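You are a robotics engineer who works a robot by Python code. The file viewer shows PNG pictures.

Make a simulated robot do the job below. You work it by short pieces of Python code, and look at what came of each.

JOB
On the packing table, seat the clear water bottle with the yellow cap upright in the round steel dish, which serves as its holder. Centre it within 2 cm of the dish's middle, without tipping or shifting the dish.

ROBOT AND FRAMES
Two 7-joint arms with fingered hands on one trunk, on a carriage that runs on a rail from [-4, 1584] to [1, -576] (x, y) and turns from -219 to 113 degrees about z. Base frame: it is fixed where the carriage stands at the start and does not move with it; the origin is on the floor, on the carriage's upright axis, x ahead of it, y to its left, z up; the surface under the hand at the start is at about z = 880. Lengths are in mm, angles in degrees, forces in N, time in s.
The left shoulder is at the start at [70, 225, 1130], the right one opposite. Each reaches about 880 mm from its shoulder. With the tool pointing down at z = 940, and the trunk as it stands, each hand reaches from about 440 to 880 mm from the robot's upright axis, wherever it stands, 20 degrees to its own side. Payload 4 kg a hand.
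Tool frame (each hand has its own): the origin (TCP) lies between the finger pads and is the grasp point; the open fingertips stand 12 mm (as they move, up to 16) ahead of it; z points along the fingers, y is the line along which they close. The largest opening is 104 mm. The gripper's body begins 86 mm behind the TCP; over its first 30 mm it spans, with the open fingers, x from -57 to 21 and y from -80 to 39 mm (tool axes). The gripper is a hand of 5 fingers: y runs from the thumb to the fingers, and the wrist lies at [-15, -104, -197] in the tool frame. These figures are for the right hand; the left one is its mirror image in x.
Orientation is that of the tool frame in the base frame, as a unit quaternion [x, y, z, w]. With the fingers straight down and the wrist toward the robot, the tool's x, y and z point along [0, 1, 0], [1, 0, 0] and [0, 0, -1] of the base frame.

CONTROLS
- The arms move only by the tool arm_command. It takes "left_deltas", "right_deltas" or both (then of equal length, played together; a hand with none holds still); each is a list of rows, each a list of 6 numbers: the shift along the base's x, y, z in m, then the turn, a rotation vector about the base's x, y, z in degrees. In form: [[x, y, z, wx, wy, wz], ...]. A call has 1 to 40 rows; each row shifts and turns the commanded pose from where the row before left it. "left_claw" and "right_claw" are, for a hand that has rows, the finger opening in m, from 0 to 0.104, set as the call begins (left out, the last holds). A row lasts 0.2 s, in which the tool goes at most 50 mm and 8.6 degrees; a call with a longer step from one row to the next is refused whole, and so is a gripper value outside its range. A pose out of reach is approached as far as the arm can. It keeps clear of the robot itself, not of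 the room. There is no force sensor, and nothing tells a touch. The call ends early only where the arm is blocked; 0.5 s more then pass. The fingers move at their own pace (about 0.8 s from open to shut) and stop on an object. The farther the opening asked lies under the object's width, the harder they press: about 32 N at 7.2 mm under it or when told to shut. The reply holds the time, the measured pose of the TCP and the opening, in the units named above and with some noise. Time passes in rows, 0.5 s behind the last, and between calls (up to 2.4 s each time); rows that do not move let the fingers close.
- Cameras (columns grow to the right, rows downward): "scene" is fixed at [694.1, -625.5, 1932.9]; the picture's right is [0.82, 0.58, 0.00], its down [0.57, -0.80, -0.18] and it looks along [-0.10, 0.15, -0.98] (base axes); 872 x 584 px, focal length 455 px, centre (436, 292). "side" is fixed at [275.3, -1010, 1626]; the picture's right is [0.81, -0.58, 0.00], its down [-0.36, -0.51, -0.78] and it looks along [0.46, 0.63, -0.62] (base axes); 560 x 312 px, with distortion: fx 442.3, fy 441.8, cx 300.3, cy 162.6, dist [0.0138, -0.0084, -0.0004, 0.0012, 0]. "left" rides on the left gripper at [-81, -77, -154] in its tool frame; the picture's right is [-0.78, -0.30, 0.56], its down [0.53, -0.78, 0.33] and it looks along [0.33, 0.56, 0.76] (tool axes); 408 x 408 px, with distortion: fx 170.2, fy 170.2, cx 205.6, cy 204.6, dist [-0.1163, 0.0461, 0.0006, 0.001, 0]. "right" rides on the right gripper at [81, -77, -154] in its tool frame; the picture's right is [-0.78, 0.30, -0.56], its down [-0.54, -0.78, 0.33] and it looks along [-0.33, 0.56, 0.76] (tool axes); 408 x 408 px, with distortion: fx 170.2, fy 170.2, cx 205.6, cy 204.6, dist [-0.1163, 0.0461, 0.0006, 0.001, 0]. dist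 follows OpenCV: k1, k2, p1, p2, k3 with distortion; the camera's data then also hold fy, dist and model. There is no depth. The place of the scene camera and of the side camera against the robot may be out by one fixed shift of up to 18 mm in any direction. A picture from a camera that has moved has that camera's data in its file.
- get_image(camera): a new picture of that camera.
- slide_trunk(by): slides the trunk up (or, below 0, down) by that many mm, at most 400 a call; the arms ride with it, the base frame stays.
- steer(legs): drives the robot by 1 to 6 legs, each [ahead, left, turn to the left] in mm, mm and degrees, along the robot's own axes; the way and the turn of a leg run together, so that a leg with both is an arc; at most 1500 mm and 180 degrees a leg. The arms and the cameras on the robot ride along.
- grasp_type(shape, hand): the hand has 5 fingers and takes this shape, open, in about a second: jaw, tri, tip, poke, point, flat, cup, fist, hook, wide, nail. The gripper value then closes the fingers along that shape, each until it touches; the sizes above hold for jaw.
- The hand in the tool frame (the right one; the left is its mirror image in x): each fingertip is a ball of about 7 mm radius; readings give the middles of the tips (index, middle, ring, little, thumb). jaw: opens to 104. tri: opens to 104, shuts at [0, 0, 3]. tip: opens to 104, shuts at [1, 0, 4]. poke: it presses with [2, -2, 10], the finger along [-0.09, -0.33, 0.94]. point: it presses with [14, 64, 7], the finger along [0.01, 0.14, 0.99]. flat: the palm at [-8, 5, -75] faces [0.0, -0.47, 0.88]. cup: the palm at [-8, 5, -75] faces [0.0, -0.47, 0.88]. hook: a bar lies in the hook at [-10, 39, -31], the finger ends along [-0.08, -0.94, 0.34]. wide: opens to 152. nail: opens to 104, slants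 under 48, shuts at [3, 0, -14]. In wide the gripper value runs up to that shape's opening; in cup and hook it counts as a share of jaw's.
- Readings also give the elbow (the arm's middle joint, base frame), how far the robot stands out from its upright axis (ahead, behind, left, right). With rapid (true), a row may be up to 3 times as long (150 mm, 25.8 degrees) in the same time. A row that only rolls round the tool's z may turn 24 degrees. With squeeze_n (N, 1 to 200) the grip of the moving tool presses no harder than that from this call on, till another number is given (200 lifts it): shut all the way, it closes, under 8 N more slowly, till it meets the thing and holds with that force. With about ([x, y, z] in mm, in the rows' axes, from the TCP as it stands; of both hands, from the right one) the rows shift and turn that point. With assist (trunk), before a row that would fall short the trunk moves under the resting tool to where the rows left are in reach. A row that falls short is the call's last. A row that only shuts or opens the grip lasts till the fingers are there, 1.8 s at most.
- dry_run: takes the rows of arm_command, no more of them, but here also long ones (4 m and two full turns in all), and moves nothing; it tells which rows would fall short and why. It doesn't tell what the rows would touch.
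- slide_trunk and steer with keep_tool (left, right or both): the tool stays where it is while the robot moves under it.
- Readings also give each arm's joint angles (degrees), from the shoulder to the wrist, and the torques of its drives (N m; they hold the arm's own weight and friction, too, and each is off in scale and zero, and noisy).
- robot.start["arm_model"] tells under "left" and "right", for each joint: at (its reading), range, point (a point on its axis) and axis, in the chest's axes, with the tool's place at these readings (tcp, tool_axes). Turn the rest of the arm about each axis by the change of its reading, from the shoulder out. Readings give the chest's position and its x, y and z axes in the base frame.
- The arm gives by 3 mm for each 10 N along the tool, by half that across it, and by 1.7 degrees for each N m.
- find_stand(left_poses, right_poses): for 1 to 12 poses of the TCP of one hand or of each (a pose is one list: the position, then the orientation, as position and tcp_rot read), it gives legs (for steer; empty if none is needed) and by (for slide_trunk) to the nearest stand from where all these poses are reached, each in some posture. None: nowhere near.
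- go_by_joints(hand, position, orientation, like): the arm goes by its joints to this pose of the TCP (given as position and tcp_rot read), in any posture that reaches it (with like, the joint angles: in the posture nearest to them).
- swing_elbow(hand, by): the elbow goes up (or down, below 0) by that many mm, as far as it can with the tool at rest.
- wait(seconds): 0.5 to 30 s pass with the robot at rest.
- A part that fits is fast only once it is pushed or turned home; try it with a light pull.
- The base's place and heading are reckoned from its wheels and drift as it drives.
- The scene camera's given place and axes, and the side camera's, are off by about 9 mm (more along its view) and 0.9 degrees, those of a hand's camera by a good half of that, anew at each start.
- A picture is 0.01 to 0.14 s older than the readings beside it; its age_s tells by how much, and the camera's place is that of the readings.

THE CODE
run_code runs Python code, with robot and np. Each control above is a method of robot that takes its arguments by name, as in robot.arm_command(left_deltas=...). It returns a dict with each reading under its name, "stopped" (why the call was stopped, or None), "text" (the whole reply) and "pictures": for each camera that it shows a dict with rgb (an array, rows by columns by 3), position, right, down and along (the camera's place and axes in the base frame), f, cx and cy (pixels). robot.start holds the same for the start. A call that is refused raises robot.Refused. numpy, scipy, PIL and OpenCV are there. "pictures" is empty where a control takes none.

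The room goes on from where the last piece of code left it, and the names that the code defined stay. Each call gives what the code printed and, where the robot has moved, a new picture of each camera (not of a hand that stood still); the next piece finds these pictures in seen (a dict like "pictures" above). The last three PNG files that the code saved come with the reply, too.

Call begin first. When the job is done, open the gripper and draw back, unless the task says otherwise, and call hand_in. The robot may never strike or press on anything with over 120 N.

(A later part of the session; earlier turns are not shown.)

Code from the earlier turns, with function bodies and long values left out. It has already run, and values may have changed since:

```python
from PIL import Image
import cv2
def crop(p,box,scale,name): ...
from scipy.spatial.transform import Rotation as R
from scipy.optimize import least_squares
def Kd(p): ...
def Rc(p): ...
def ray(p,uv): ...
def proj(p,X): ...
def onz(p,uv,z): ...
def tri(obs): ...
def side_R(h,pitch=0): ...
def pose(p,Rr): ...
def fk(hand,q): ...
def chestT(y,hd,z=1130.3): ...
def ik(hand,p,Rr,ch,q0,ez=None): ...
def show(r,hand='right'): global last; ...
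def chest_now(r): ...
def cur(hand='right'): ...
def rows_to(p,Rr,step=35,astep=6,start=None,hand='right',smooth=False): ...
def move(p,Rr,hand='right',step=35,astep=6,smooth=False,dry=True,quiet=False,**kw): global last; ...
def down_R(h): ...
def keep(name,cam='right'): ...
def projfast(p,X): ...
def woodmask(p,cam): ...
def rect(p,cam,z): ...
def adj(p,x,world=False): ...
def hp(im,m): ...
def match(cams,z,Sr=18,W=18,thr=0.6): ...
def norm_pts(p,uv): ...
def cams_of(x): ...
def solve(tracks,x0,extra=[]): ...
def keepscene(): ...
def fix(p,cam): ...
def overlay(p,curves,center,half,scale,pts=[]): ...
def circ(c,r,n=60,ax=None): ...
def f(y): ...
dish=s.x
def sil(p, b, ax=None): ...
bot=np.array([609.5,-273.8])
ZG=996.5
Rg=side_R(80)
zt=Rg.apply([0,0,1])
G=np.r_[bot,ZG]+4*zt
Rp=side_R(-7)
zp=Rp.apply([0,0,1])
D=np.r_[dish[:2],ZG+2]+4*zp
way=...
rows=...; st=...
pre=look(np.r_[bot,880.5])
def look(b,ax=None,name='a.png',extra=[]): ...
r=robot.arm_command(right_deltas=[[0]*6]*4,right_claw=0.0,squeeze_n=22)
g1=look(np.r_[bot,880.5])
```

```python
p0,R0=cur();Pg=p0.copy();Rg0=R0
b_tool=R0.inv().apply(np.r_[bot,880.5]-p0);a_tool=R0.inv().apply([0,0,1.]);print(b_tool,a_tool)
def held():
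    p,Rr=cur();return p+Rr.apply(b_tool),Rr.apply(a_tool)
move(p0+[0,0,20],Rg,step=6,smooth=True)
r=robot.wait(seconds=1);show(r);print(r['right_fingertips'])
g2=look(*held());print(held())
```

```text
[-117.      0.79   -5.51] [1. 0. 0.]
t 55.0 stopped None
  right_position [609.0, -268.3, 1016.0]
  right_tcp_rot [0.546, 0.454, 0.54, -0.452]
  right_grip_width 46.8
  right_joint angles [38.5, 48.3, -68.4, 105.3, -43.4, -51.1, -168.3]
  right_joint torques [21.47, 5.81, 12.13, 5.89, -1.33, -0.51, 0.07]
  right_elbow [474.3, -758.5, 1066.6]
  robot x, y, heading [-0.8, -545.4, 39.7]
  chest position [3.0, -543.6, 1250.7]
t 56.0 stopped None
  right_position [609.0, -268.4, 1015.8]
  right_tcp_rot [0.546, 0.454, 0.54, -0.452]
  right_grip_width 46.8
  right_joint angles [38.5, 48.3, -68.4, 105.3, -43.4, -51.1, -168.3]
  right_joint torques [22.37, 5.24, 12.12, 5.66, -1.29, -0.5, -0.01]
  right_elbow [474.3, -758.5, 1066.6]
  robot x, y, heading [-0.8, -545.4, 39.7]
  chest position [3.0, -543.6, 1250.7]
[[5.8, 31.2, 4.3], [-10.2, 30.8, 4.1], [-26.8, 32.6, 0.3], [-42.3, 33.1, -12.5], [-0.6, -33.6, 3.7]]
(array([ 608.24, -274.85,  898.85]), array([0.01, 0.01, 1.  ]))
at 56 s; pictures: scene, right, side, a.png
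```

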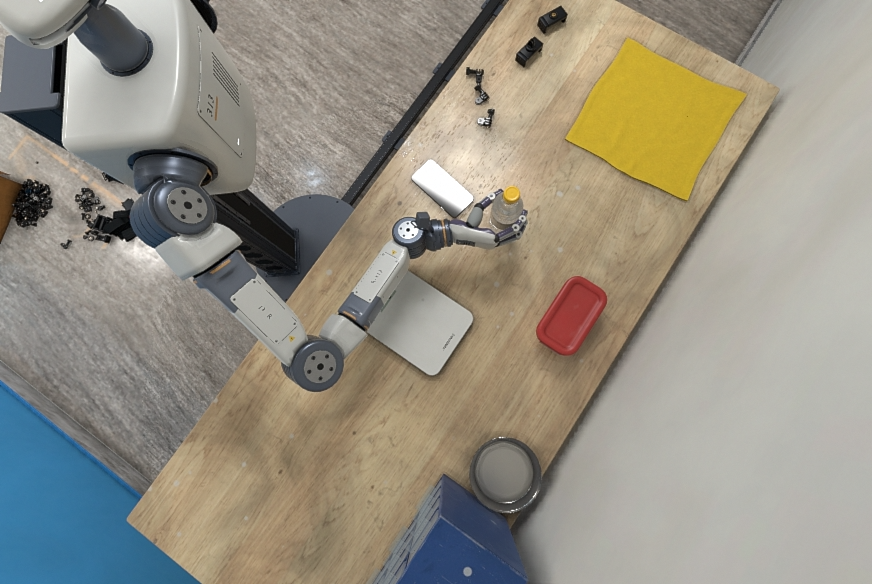

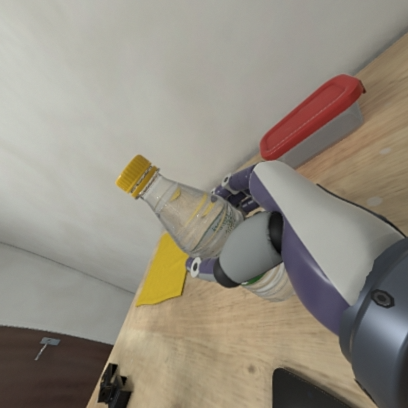

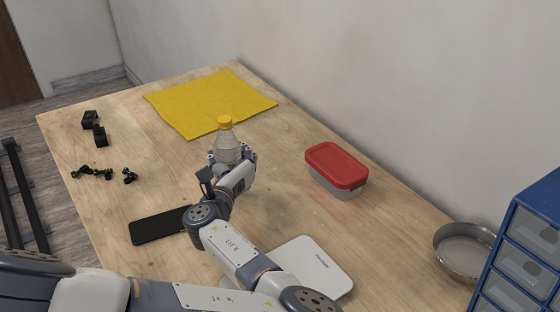

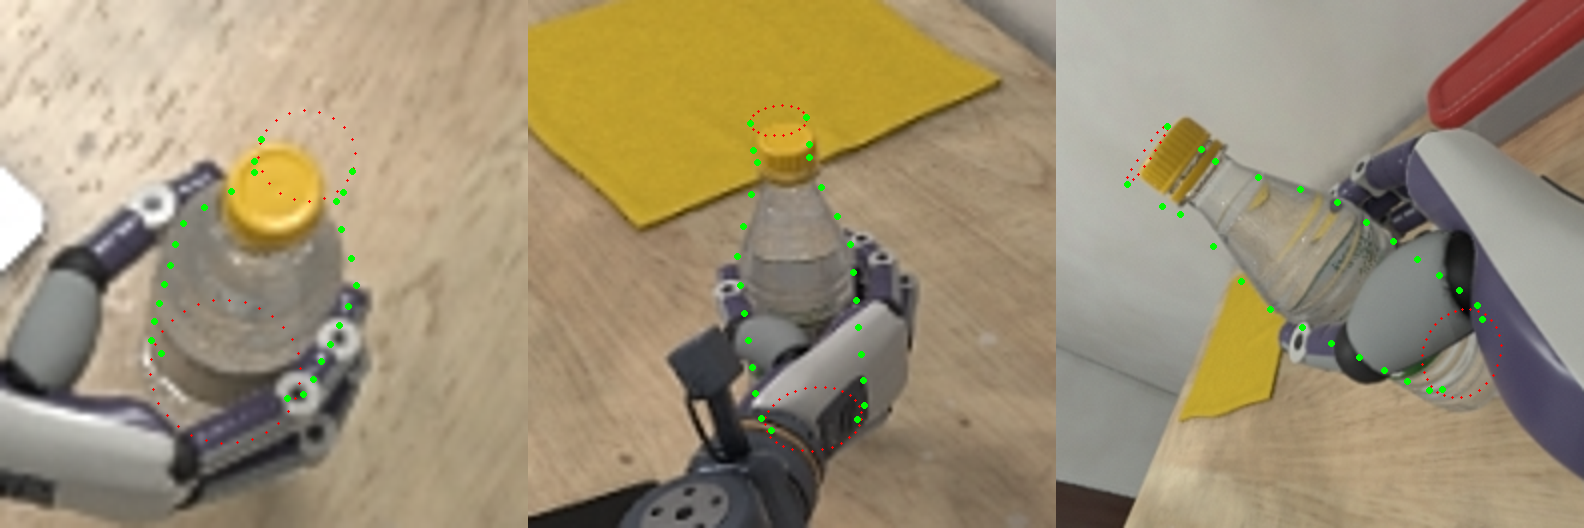

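```python
r=robot.wait(seconds=2);show(r);print(r['right_fingertips'])
g3=look(*held(),name='c.png')
def zoom(p,box,s):
    return np.array(Image.fromarray(p['rgb']).crop(box).resize(((box[2]-box[0])*s,(box[3]-box[1])*s),Image.BICUBIC))
bx=(100,140,310,320)
Image.fromarray(np.vstack([np.hstack([zoom(pre['right'],bx,4),zoom(g1['right'],bx,4)]),np.hstack([zoom(g2['right'],bx,4),zoom(g3['right'],bx,4)])])).save('b.png')
```

```text
t 58.0 stopped None
  right_position [609.0, -268.4, 1015.8]
  right_tcp_rot [0.546, 0.454, 0.54, -0.452]
  right_grip_width 47.2
  right_joint angles [38.5, 48.3, -68.4, 105.3, -43.4, -51.1, -168.3]
  right_joint torques [22.11, 5.25, 12.06, 5.61, -1.29, -0.5, 0.02]
  right_elbow [474.3, -758.5, 1066.6]
  robot x, y, heading [-0.8, -545.4, 39.7]
  chest position [3.0, -543.6, 1250.7]
[[5.8, 31.2, 4.3], [-10.2, 30.8, 4.1], [-26.8, 32.6, 0.3], [-42.3, 33.1, -12.5], [-0.6, -33.6, 3.7]]
at 58 s; pictures: scene, side, c.png, b.png
```

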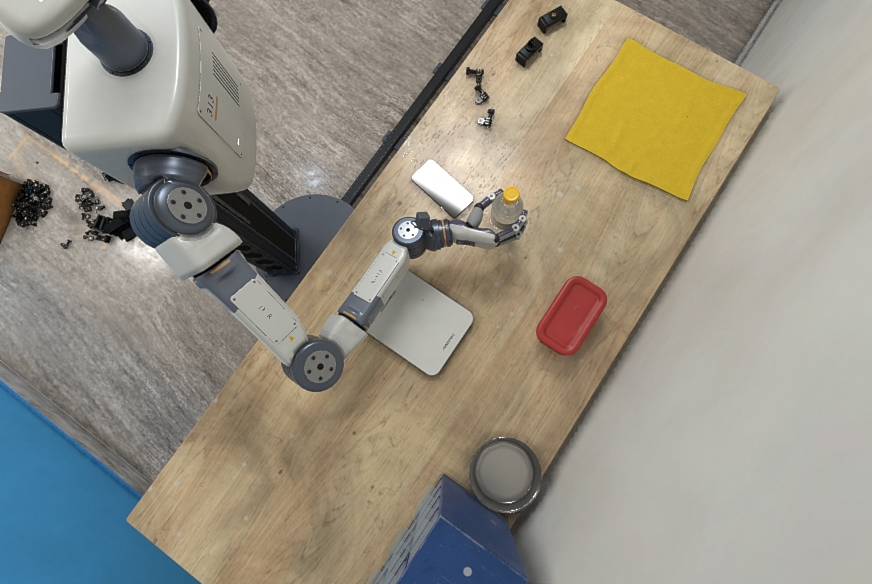

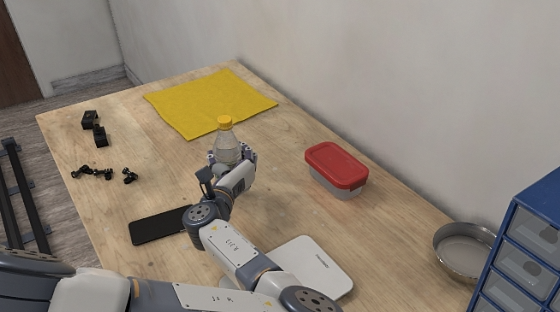

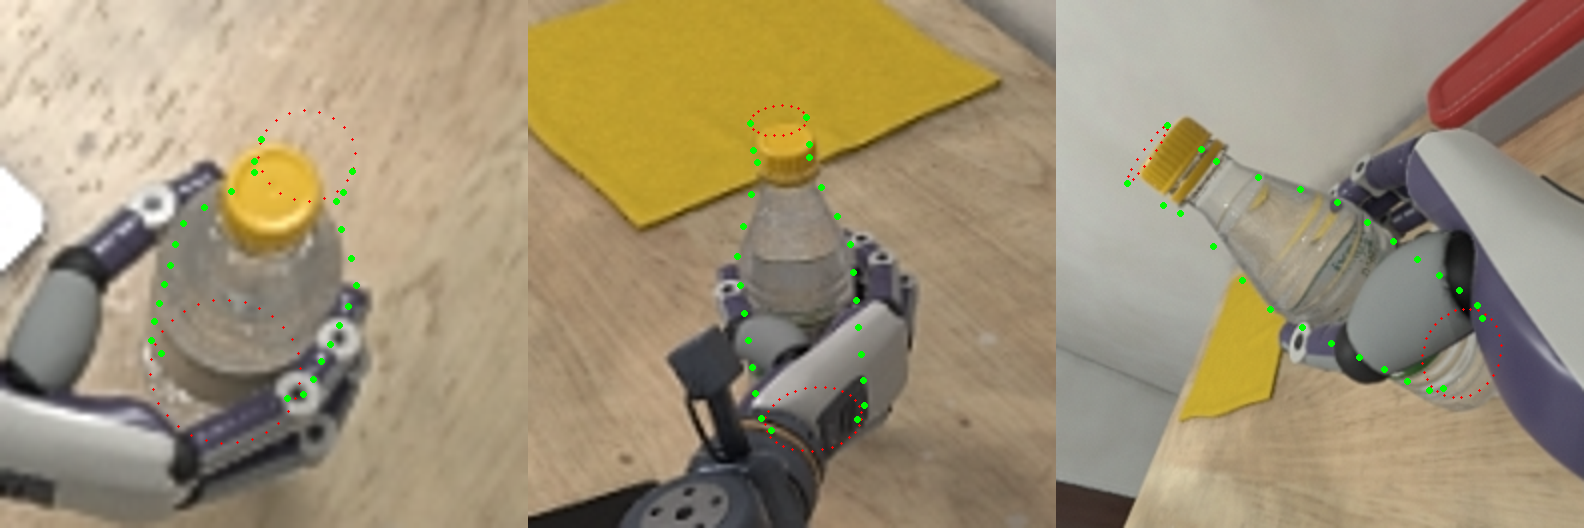

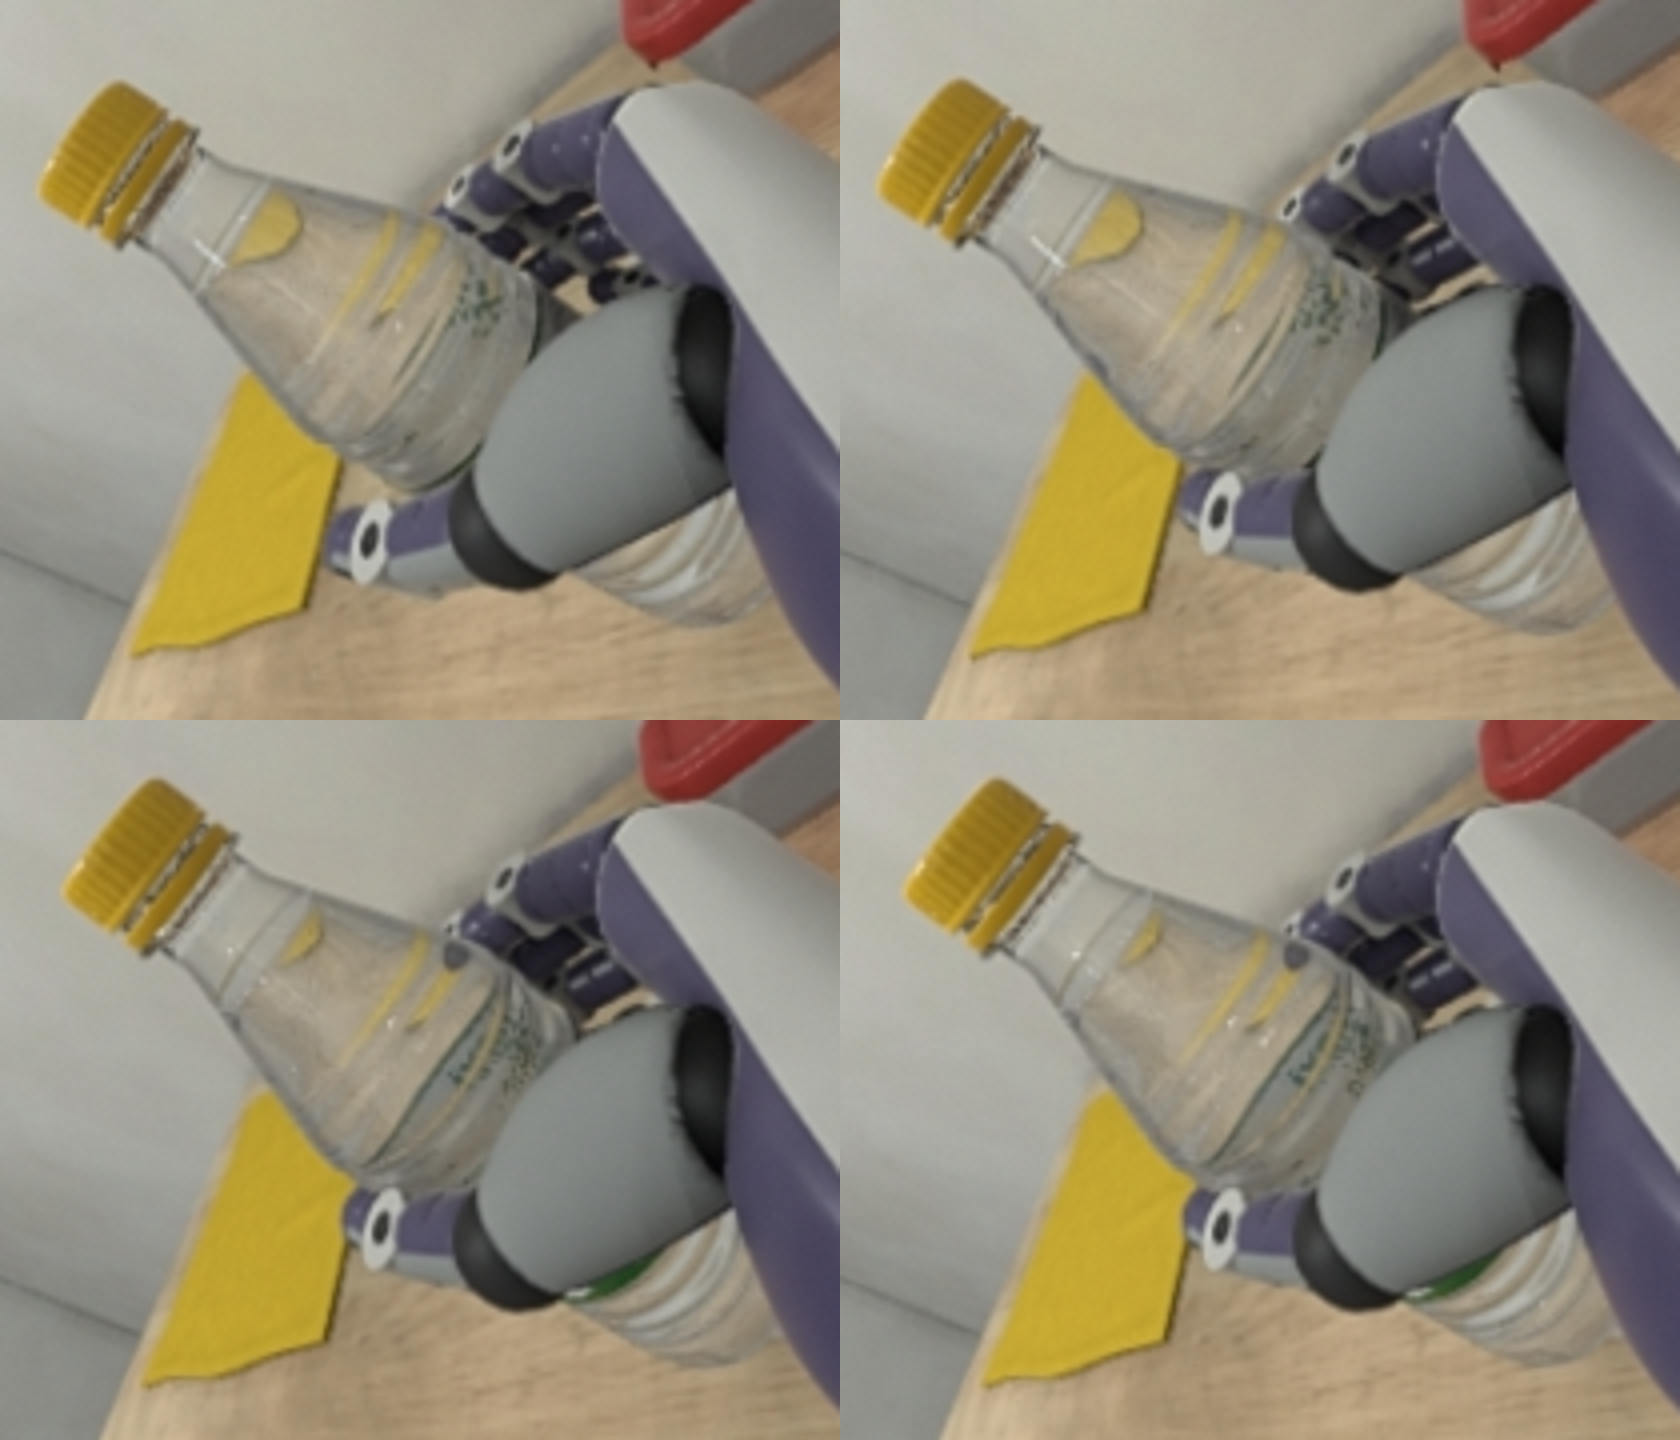

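```python
pf=np.array([(0,25),(3,28.5),(10,31),(30,32),(110,32),(125,32),(135,30.5),(150,26),(170,18.5),(185,13),(190,13),(191,16),(198,15.5),(213,15.3),(215,14)],float)
def axR(a):
    a=np.array(a,float)/np.linalg.norm(a);return R.from_rotvec(np.cross([0,0,1.],a))
def hull_part(p,b,a,h0,h1):
    hs=np.unique(np.r_[h0,h1,pf[(pf[:,0]>h0)&(pf[:,0]<h1),0]])
    pts=np.vstack([circ(b+a*h,np.interp(h,pf[:,0],pf[:,1]),72,axR(a)) for h in hs])
    uv=projfast(p,pts)
    from scipy.spatial import ConvexHull
    return ConvexHull(uv).equations
def sd_(eq,uv): return (np.array(uv,float)@eq[:,:2].T+eq[:,2]).max(1)
def capedge(p,c,rad):
    im=p['rgb'].astype(float);s=4
    x0,y0=int(c[0]-rad),int(c[1]-rad)
    sub=cv2.resize(im[y0:y0+2*rad,x0:x0+2*rad],None,fx=s,fy=s,interpolation=cv2.INTER_CUBIC)
    sat=(sub[...,0]-sub[...,2])/(sub[...,0]+1)
    m=(sat>0.52).astype(np.uint8)
    m=cv2.morphologyEx(m,cv2.MORPH_CLOSE,np.ones((13,13),np.uint8))
    n,lab=cv2.connectedComponents(m);k=lab[rad*s,rad*s]
    cn=max(cv2.findContours((lab==k).astype(np.uint8),cv2.RETR_EXTERNAL,cv2.CHAIN_APPROX_NONE)[0],key=len)[:,0]
    cn=cn[np.linspace(0,len(cn)-1,24).astype(int)]
    return (cn+0.5)/s-0.5+[x0,y0]
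def fitb(b0,a0,obs,verbose=True):
    def f(y):
        a=np.r_[y[3:5]/100,1];a/=np.linalg.norm(a);e=[]
        for p,(h0,h1),uv in obs: e.append(sd_(hull_part(p,y[:3],a,h0,h1),uv)*(1 if len(uv)<20 else .5))
        return np.concatenate(e)
    s=least_squares(f,np.r_[b0,100*a0[:2]],diff_step=None,loss='soft_l1',f_scale=0.7)
    a=np.r_[s.x[3:5]/100,1];a/=np.linalg.norm(a)
    if verbose: print('base',s.x[:3],'top',s.x[:3]+215*a,'tilt deg',np.degrees(a[:2]),'rms',s.fun.std().round(2))
    return s.x[:3],a
def z2(uvs,ox,oy): return [((u-ox)/4-.5+100,(v-oy)/4-.5+140) for u,v in uvs]
def capobs(pics,b,a,cams=('scene','right')):
    return [(pics[c],(190.5,215),capedge(pics[c],projfast(pics[c],b+207*a),{'scene':16,'right':32,'side':14}[c])) for c in cams]
b0=np.r_[bot,880.5];a0=np.array([0,0,1.])
fitb(b0,a0,capobs(pre,b0,a0)+[(pre['right'],(0,170),z2([(620,600),(700,627),(750,610),(350,462),(280,400),(225,322),(330,190),(440,228),(500,262)],0,0))])
b1,a1=held()
b1,a1=fitb(b1,a1,capobs(g3,b1-[0,8,3],a1)+[(g3['right'],(0,170),z2([(1440,1320),(1530,1362),(1585,1355),(1170,1168),(1110,1085),(1060,1010),(1190,903),(1290,942),(1360,985)],840,720))])
p_,R_=cur();print(R_.inv().apply(b1-p_),R_.inv().apply(a1))
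g=look(b1,a1)
```

```text
base [ 607.1  -276.51  882.04] top [ 610.42 -271.91 1096.96] tilt deg [0.89 1.23] rms 1.13
base [ 602.61 -271.91  895.76] top [ 608.41 -284.51 1110.31] tilt deg [ 1.55 -3.36] rms 1.18
[-120.1    -5.27   -3.6 ] [ 1.    0.03 -0.06]
at 58 s; pictures: a.png
```

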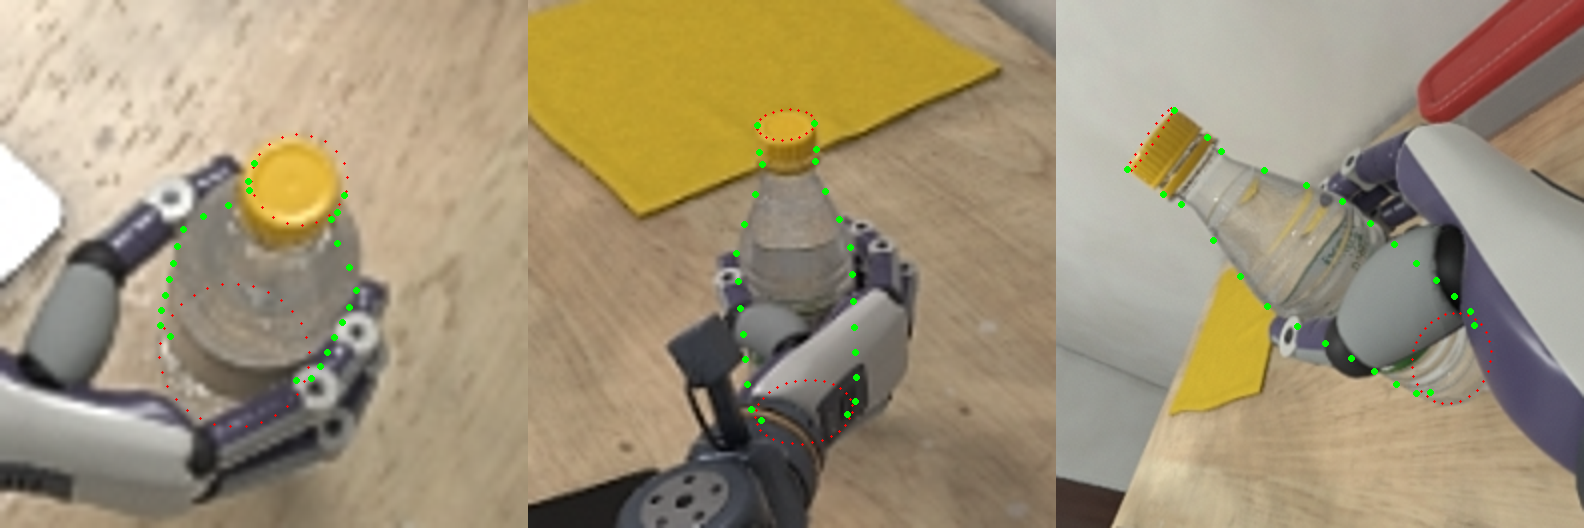

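```python
# remove the fit's bias, found on the standing bottle
bb=b1-(np.array([607.1,-276.51,882.04])-b0);aa=a1-np.radians([0.89,1.23,0]);aa/=np.linalg.norm(aa)
b_tool=R_.inv().apply(bb-p_);a_tool=R_.inv().apply(aa);print(b_tool,a_tool)
move(cur()[0]+[0,0,65],Rg,step=10,smooth=True,quiet=True)
move((760,-540,1082),side_R(30),step=16,astep=3,smooth=True)
r=robot.wait(seconds=1);show(r);print(r['right_fingertips'])
g4=look(*held());print(held())
```

```text
[-121.6    -3.39   -0.49] [ 1.    0.02 -0.08]
None [610.0, -268.9, 1081.5] [53.5, 53.4, -78.7, 112.5, -32.8, -56.0, -169.0] [502.4, -761.0, 1124.2] 47.0
t 65.8 stopped None
  right_position [760.1, -541.7, 1081.1]
  right_tcp_rot [0.681, 0.183, 0.685, -0.184]
  right_grip_width 46.5
  right_joint angles [47.4, 70.5, -73.1, 112.1, -22.4, -89.4, -163.4]
  right_joint torques [18.13, 10.12, 12.11, 2.62, -1.65, -0.76, -0.02]
  right_elbow [479.8, -851.4, 1161.6]
  robot x, y, heading [-0.8, -545.4, 39.7]
  chest position [3.2, -543.2, 1248.3]
t 66.8 stopped None
  right_position [760.1, -541.7, 1081.0]
  right_tcp_rot [0.682, 0.183, 0.684, -0.184]
  right_grip_width 46.5
  right_joint angles [47.4, 70.5, -73.1, 112.1, -22.4, -89.4, -163.4]
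  right_joint torques [18.48, 9.66, 12.27, 2.37, -1.66, -0.67, 0.04]
  right_elbow [479.8, -851.4, 1161.6]
  robot x, y, heading [-0.8, -545.4, 39.7]
  chest position [3.2, -543.2, 1248.3]
[[4.9, 31.1, 2.7], [-11.1, 31.3, 2.9], [-28.4, 31.4, -0.2], [-43.2, 32.0, -11.6], [-0.6, -33.6, 3.7]]
(array([ 758.27, -538.76,  959.4 ]), array([-0.06, -0.06,  1.  ]))
at 67 s; pictures: scene, right, side, a.png
```

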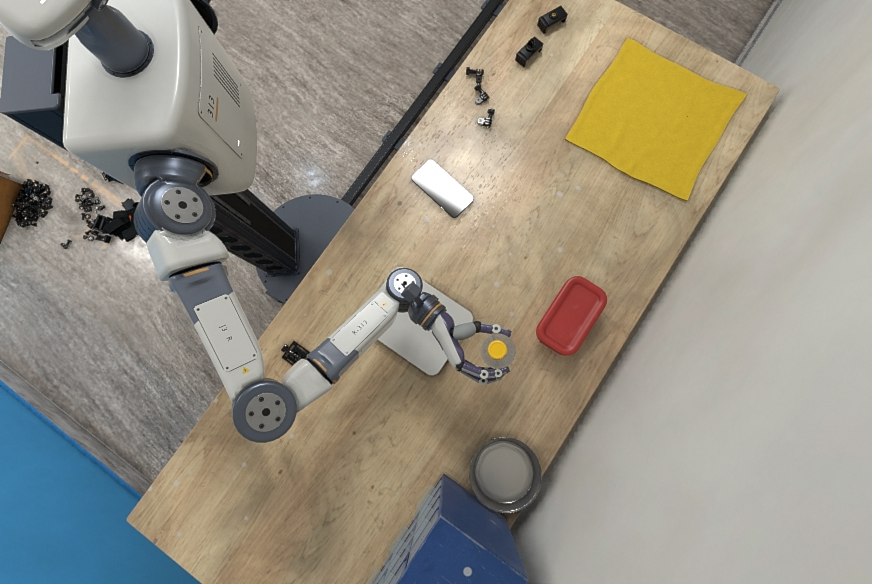

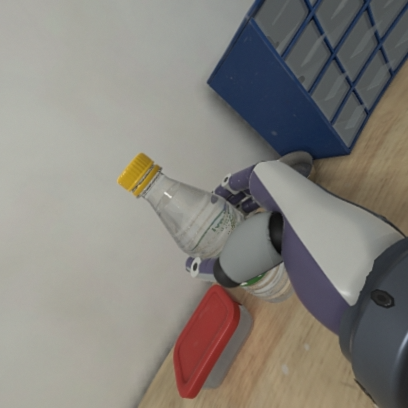

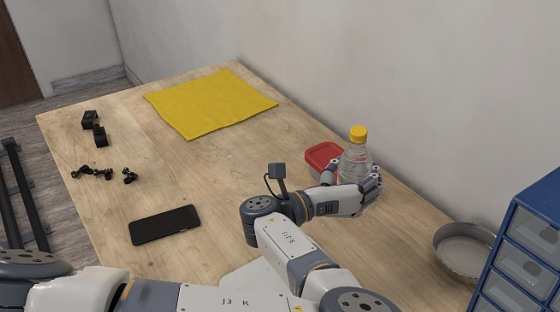

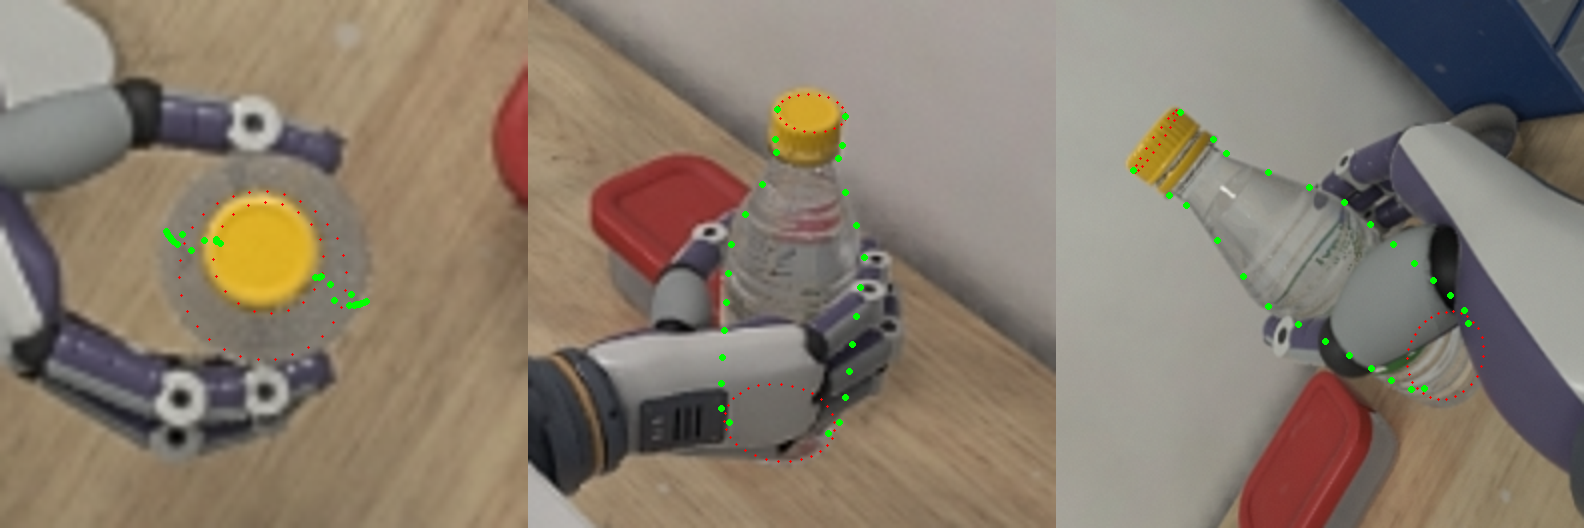

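```python
def upright(h):
    Rr=side_R(h);a=Rr.apply(a_tool);w=np.cross(a,[0,0,1.]);return R.from_rotvec(w/np.linalg.norm(w)*np.arcsin(np.linalg.norm(w)))*Rr
Ru=upright(0)
move(np.array([790,-640,960])-Ru.apply(b_tool),Ru,step=14,astep=3,smooth=True)
r=robot.wait(seconds=1);last=r
g5=look(*held());print(held())
def big(p,X,half,s):
    c=projfast(p,X).round().astype(int);bx=(c[0]-half,c[1]-half,c[0]+half,c[1]+half);print(bx,s);return zoom(p,bx,s)
b,a=held()
Image.fromarray(np.hstack([big(g5['scene'],b+130*a,32,12),big(g5['side'],b+110*a,64,6)])).save('b.png')
Image.fromarray(zoom(g5['right'],(100,140,310,320),4)).save('c.png')
```

```text
t 70.1 stopped None
  right_position [800.3, -638.8, 1080.9]
  right_tcp_rot [0.738, 0.006, 0.675, 0.01]
  right_grip_width 46.5
  right_joint angles [50.0, 65.6, -67.7, 99.4, -10.5, -108.3, -170.4]
  right_joint torques [19.81, 9.61, 11.69, 2.29, -1.59, -0.66, 0.03]
  right_elbow [489.9, -822.4, 1153.6]
  robot x, y, heading [-0.8, -545.4, 39.7]
  chest position [3.2, -543.4, 1248.3]
(array([ 788.9 , -637.93,  959.58]), array([0., 0., 1.]))
(np.int64(457), np.int64(375), np.int64(521), np.int64(439)) 12
(np.int64(340), np.int64(127), np.int64(468), np.int64(255)) 6
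at 71 s; pictures: scene, right, side, a.png, b.png, c.png
```

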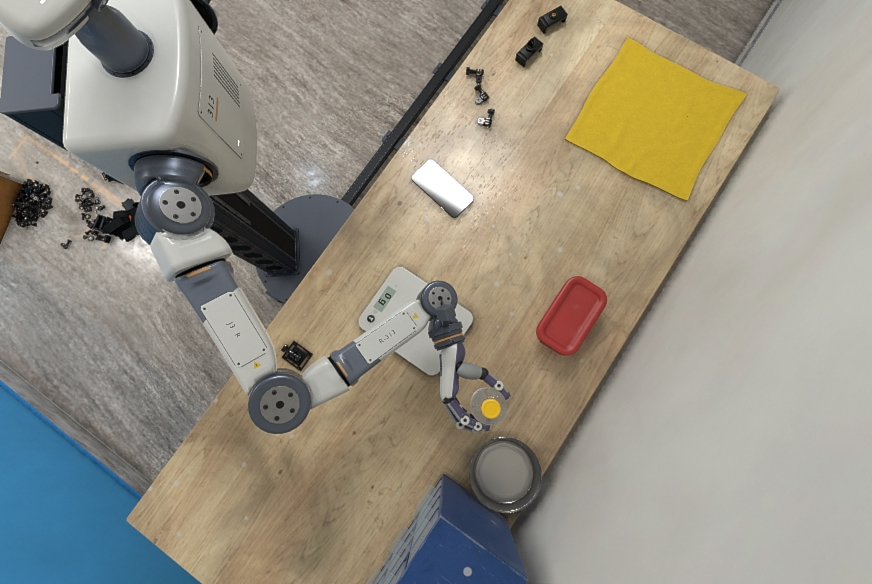

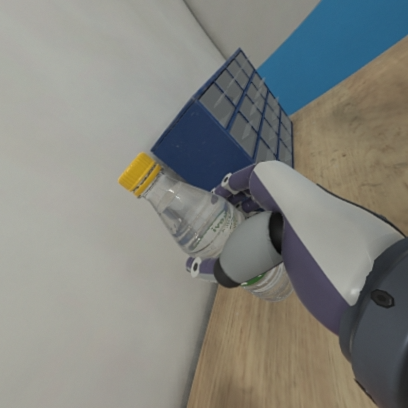

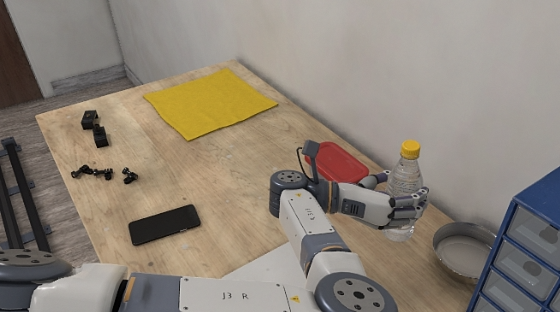

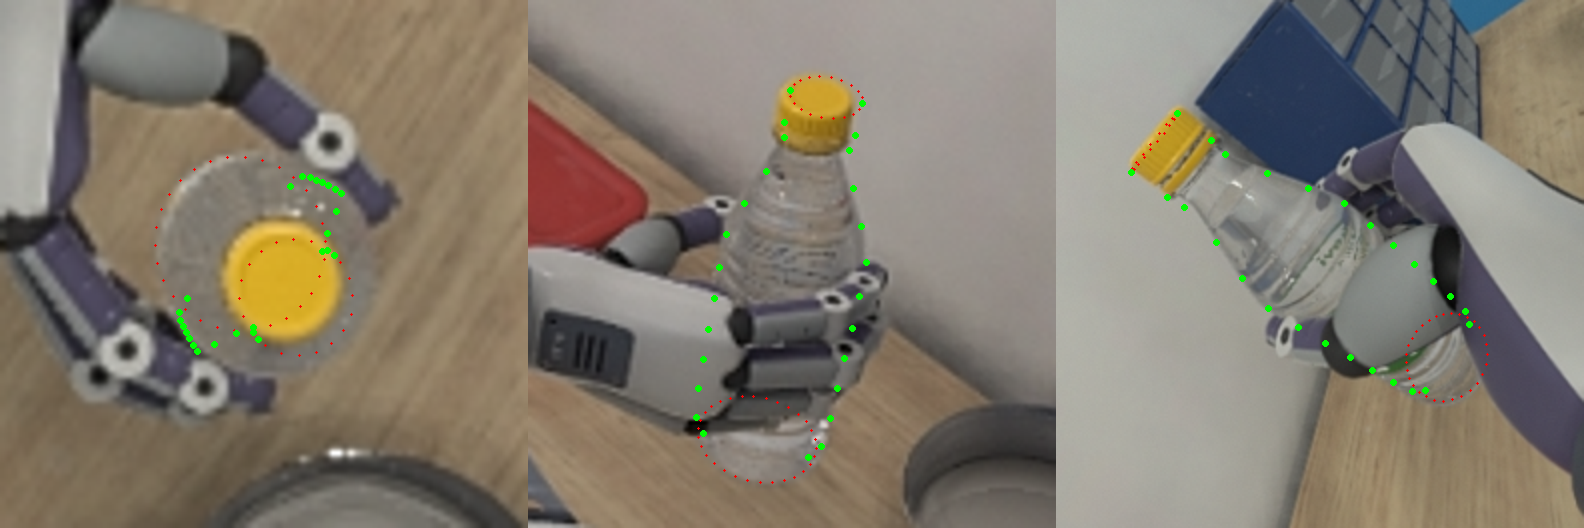

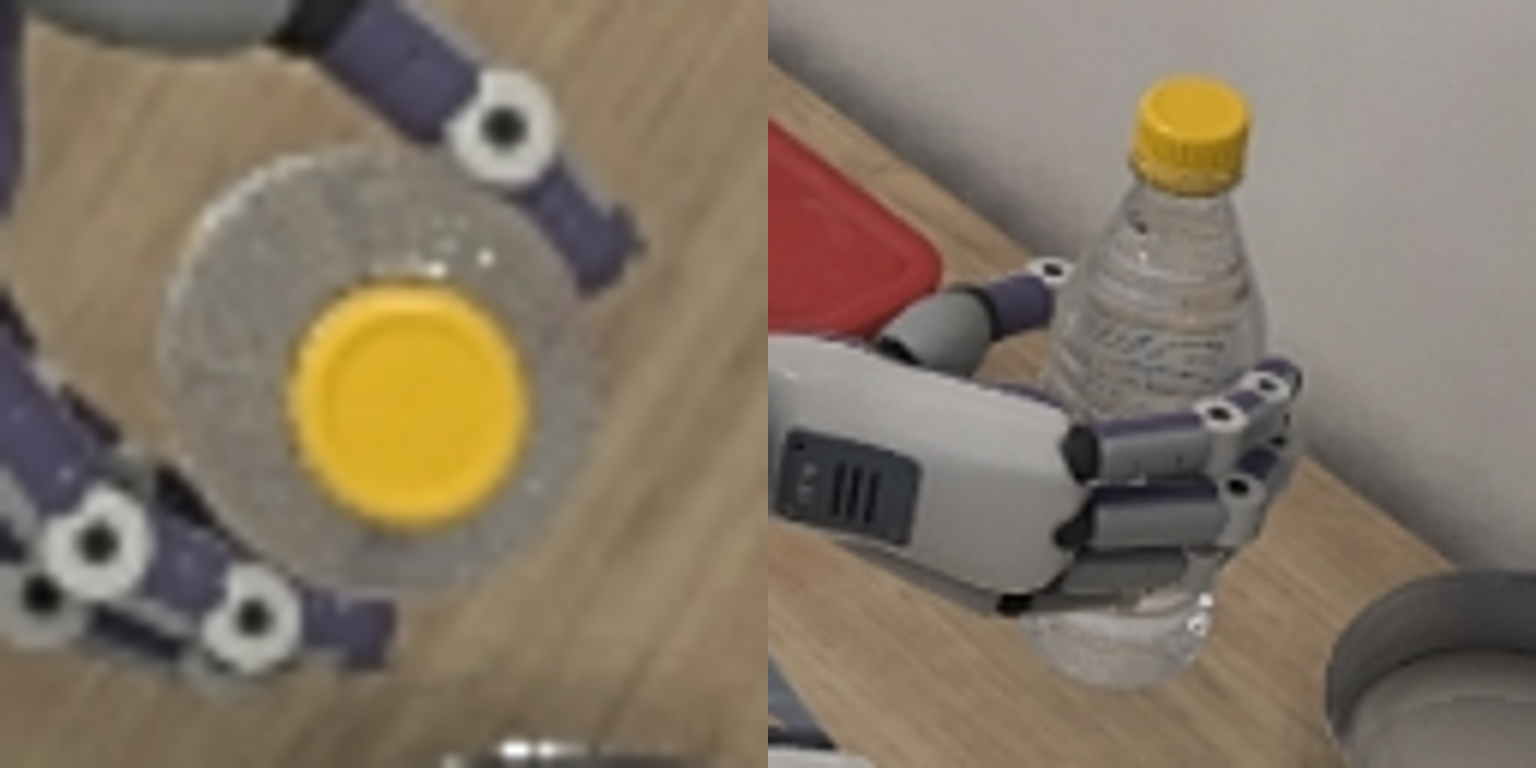

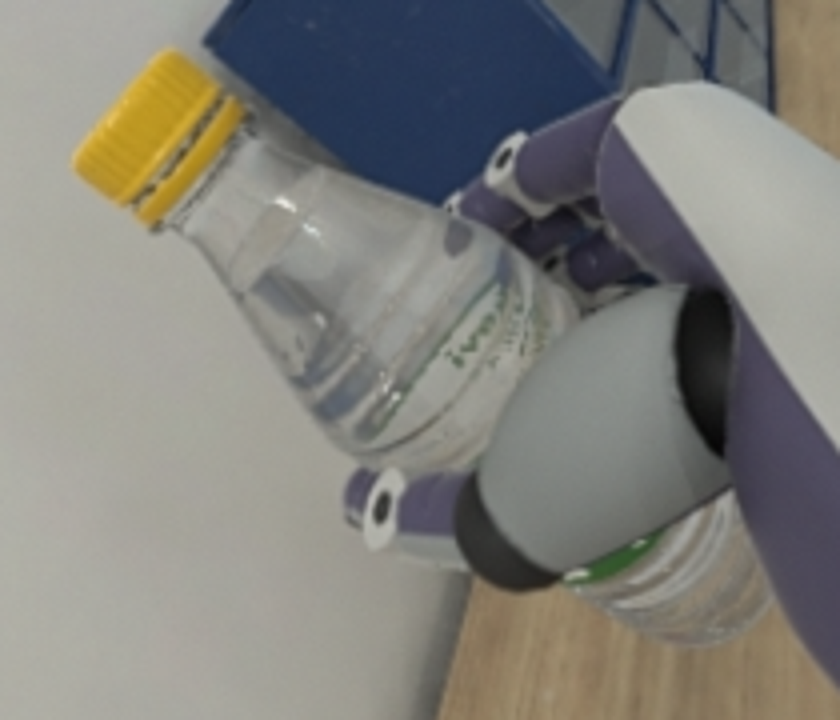

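```python
zs=lambda uvs:[(u/12-.5+457,v/12-.5+375) for u,v in uvs]
zd=lambda uvs:[((u-768)/6-.5+340,v/6-.5+127) for u,v in uvs]
obs=capobs(g5,b-[3,0,0],a,('scene','right','side'))
obs+=[(g5['scene'],(0,170),zs([(157,330),(205,215),(340,145),(598,410),(550,535),(420,600)])),
      (g5['side'],(0,170),zd([(1025,625),(1060,670),(1125,689),(1185,667),(1213,620),(1046,370),(1062,300),(1268,335),(1252,270)])),
      (g5['right'],(0,170),z2([(600,610),(690,646),(750,630),(335,448),(280,370),(235,295),(350,175),(440,207),(520,250)],0,0))]
b2,a2=fitb(b,a,obs)
p_,R_=cur();b_tool=R_.inv().apply(b2-p_);a_tool=R_.inv().apply(a2);print(b_tool,a_tool)
Ru=upright(-14);zu=Ru.apply([0,0,1]);zu[2]=0
T=lambda x_,y_,z_:np.array([x_,y_,z_])-Ru.apply(b_tool)
way=[(T(880,-700,955),Ru),(T(*dish[:2],950),Ru),(T(*dish[:2],882),Ru),(T(*dish[:2],882)-75*zu+[0,0,10],Ru),(np.array([760,-620,1050]),side_R(15))]
rows=[];st=cur()
for w in way:
    rows+=rows_to(*w,step=30,astep=8,start=st);st=w
print(len(rows),robot.dry_run(right_deltas=rows)['text'])
ch=chest_now(last)
for w in way:
    q,e,pts=ik('right',*w,ch,np.array(last['right_joint angles']),1140);print(w[0],q.round(),round(e,1),pts[3].round(),pts[5].round())
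```

```text
base [ 791.27 -636.97  962.  ] top [ 785.62 -637.38 1176.92] tilt deg [-1.51 -0.11] rms 1.05
[-118.96   -4.3     1.65] [ 0.99  0.02 -0.12]
17 every row is in reach
right fingertips at the last pose, as now bent (base frame): [[772.0, -649.0, 1057.0], [772.0, -650.0, 1040.0], [769.0, -652.0, 1024.0], [758.0, -656.0, 1008.0], [755.0, -587.0, 1051.0]]
[ 891.37 -704.21 1073.43] [  58.   58.  -69.   70.   -6. -100. -172.] 0.0 [ 508. -781. 1150.] [ 725. -555. 1079.]
[ 921.94 -740.17 1068.43] [  57.   58.  -67.   62.   -7.  -91. -172.] 0.0 [ 508. -781. 1149.] [ 755. -591. 1074.]
[ 921.94 -740.17 1000.43] [  60.   54.  -83.   52.   -0.  -87. -161.] 0.0 [ 513. -753. 1140.] [ 755. -591. 1006.]
[ 849.68 -722.04 1010.43] [  52.   61.  -74.   76.   -3. -103. -161.] 0.0 [ 496. -802. 1140.] [ 683. -573. 1016.]
[ 760 -620 1050] [  32.   70.  -60.  109.  -23. -100. -162.] 0.0 [ 462. -862. 1140.] [ 542. -570. 1035.]
at 71 s; pictures: scene, side
```

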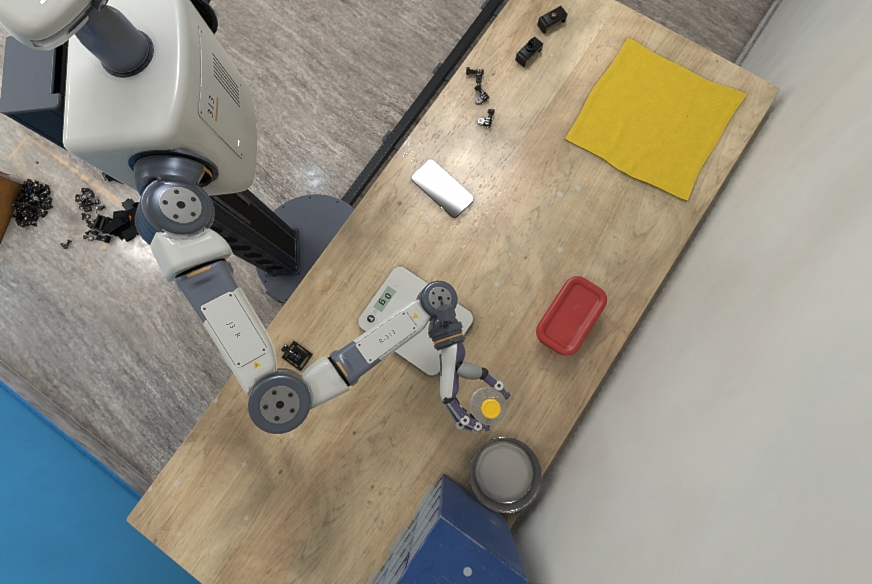

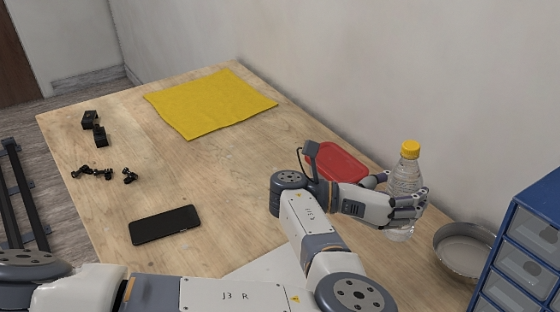

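```python
move(T(880,-695,957),Ru,step=14,astep=3,smooth=True,quiet=True)
move(T(dish[0],dish[1]+12,953),Ru,step=8,astep=3,smooth=True)
r=robot.wait(seconds=1);last=r
cabl=[np.c_[np.linspace(809,963,30),np.linspace(-815,-813.5,30),np.full(30,zz)] for zz in(1050,)]
g6=look(*held(),extra=cabl);print(held())
Image.fromarray(overlay(g6['scene'],cabl,held()[0]+[0,0,100],70,7)).save('b.png')
```

```text
None [891.1, -700.0, 1076.5] [56.5, 57.6, -66.9, 69.8, -8.0, -99.7, -172.9] [506.1, -776.7, 1149.4] 46.5
t 75.7 stopped None
  right_position [922.7, -727.8, 1071.8]
  right_tcp_rot [0.742, -0.08, 0.66, 0.09]
  right_grip_width 46.3
  right_joint angles [57.6, 56.5, -66.7, 60.6, -8.4, -91.6, -172.8]
  right_joint torques [25.05, 9.43, 8.6, 1.35, -1.7, -0.39, -0.02]
  right_elbow [512.0, -769.4, 1151.0]
  robot x, y, heading [-0.8, -545.4, 39.7]
  chest position [3.0, -543.5, 1252.2]
(array([ 911.34, -723.93,  953.34]), array([-0.,  0.,  1.]))
at 77 s; pictures: scene, right, side, a.png, b.png
```

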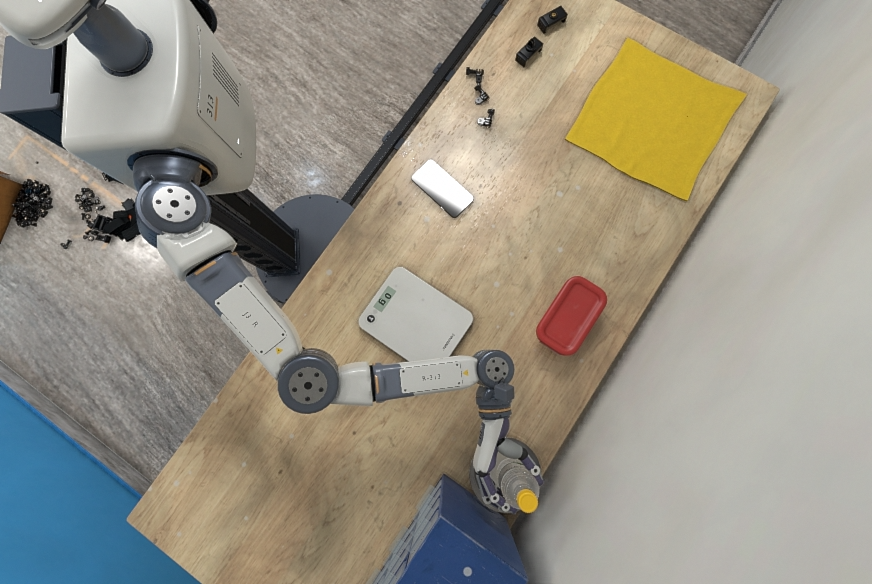

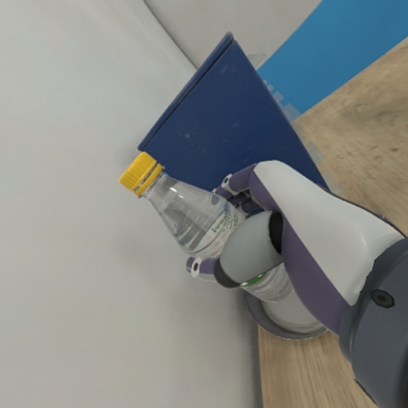

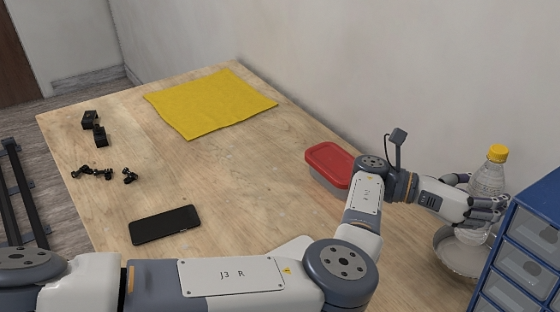

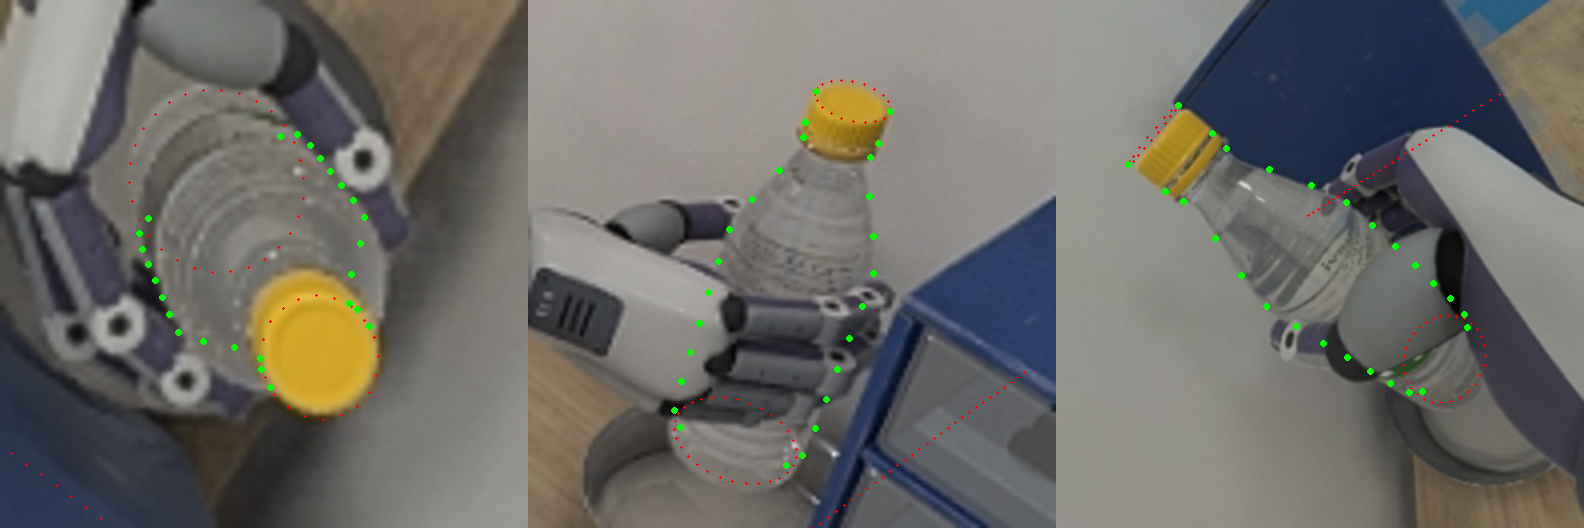

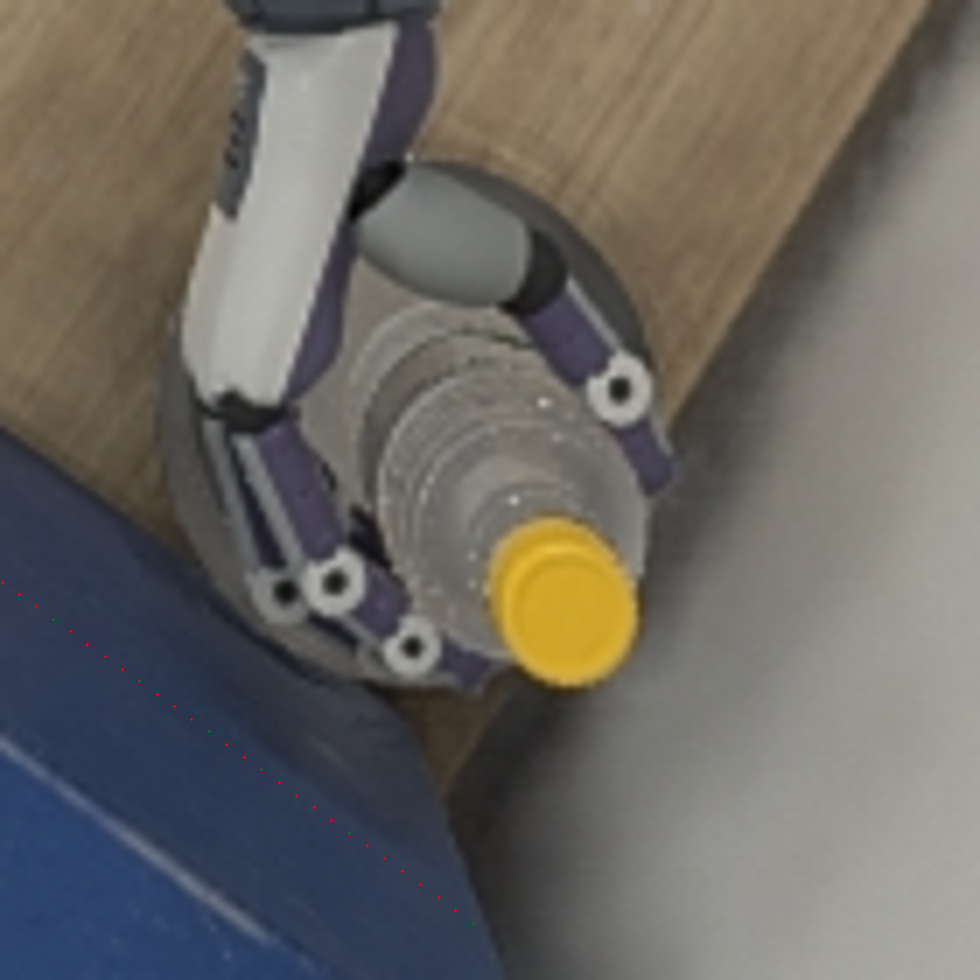

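```python
move(T(*dish[:2],948),Ru,step=6,smooth=True,quiet=True)
move(T(*dish[:2],901),Ru,step=8,smooth=True)
r=robot.wait(seconds=0.5);last=r
g7=look(*held(),extra=[circ(dish[:3],dish[3])]);print(held())
b,a=held()
Image.fromarray(np.hstack([big(g7['scene'],b+110*a,48,8),big(g7['side'],b+110*a,64,6)])).save('b.png')
Image.fromarray(zoom(g7['right'],(100,140,340,360),4)).save('c.png')
```

```text
None [921.3, -741.5, 1067.0] [56.5, 57.7, -66.3, 60.8, -7.6, -91.0, -172.1] [505.7, -779.6, 1150.1] 46.2
t 80.4 stopped None
  right_position [922.4, -739.1, 1018.9]
  right_tcp_rot [0.743, -0.083, 0.658, 0.089]
  right_grip_width 46.2
  right_joint angles [53.5, 53.8, -67.2, 54.2, -8.7, -87.6, -167.0]
  right_joint torques [23.84, 10.72, 7.57, 0.78, -1.61, -0.68, 0.03]
  right_elbow [506.4, -761.0, 1126.6]
  robot x, y, heading [-0.8, -545.4, 39.7]
  chest position [3.0, -543.4, 1252.2]
(array([ 910.73, -734.59,  900.51]), array([ 0., -0.,  1.]))
(np.int64(463), np.int64(437), np.int64(559), np.int64(533)) 8
(np.int64(418), np.int64(153), np.int64(546), np.int64(281)) 6
at 81 s; pictures: scene, right, side, a.png, b.png, c.png
```

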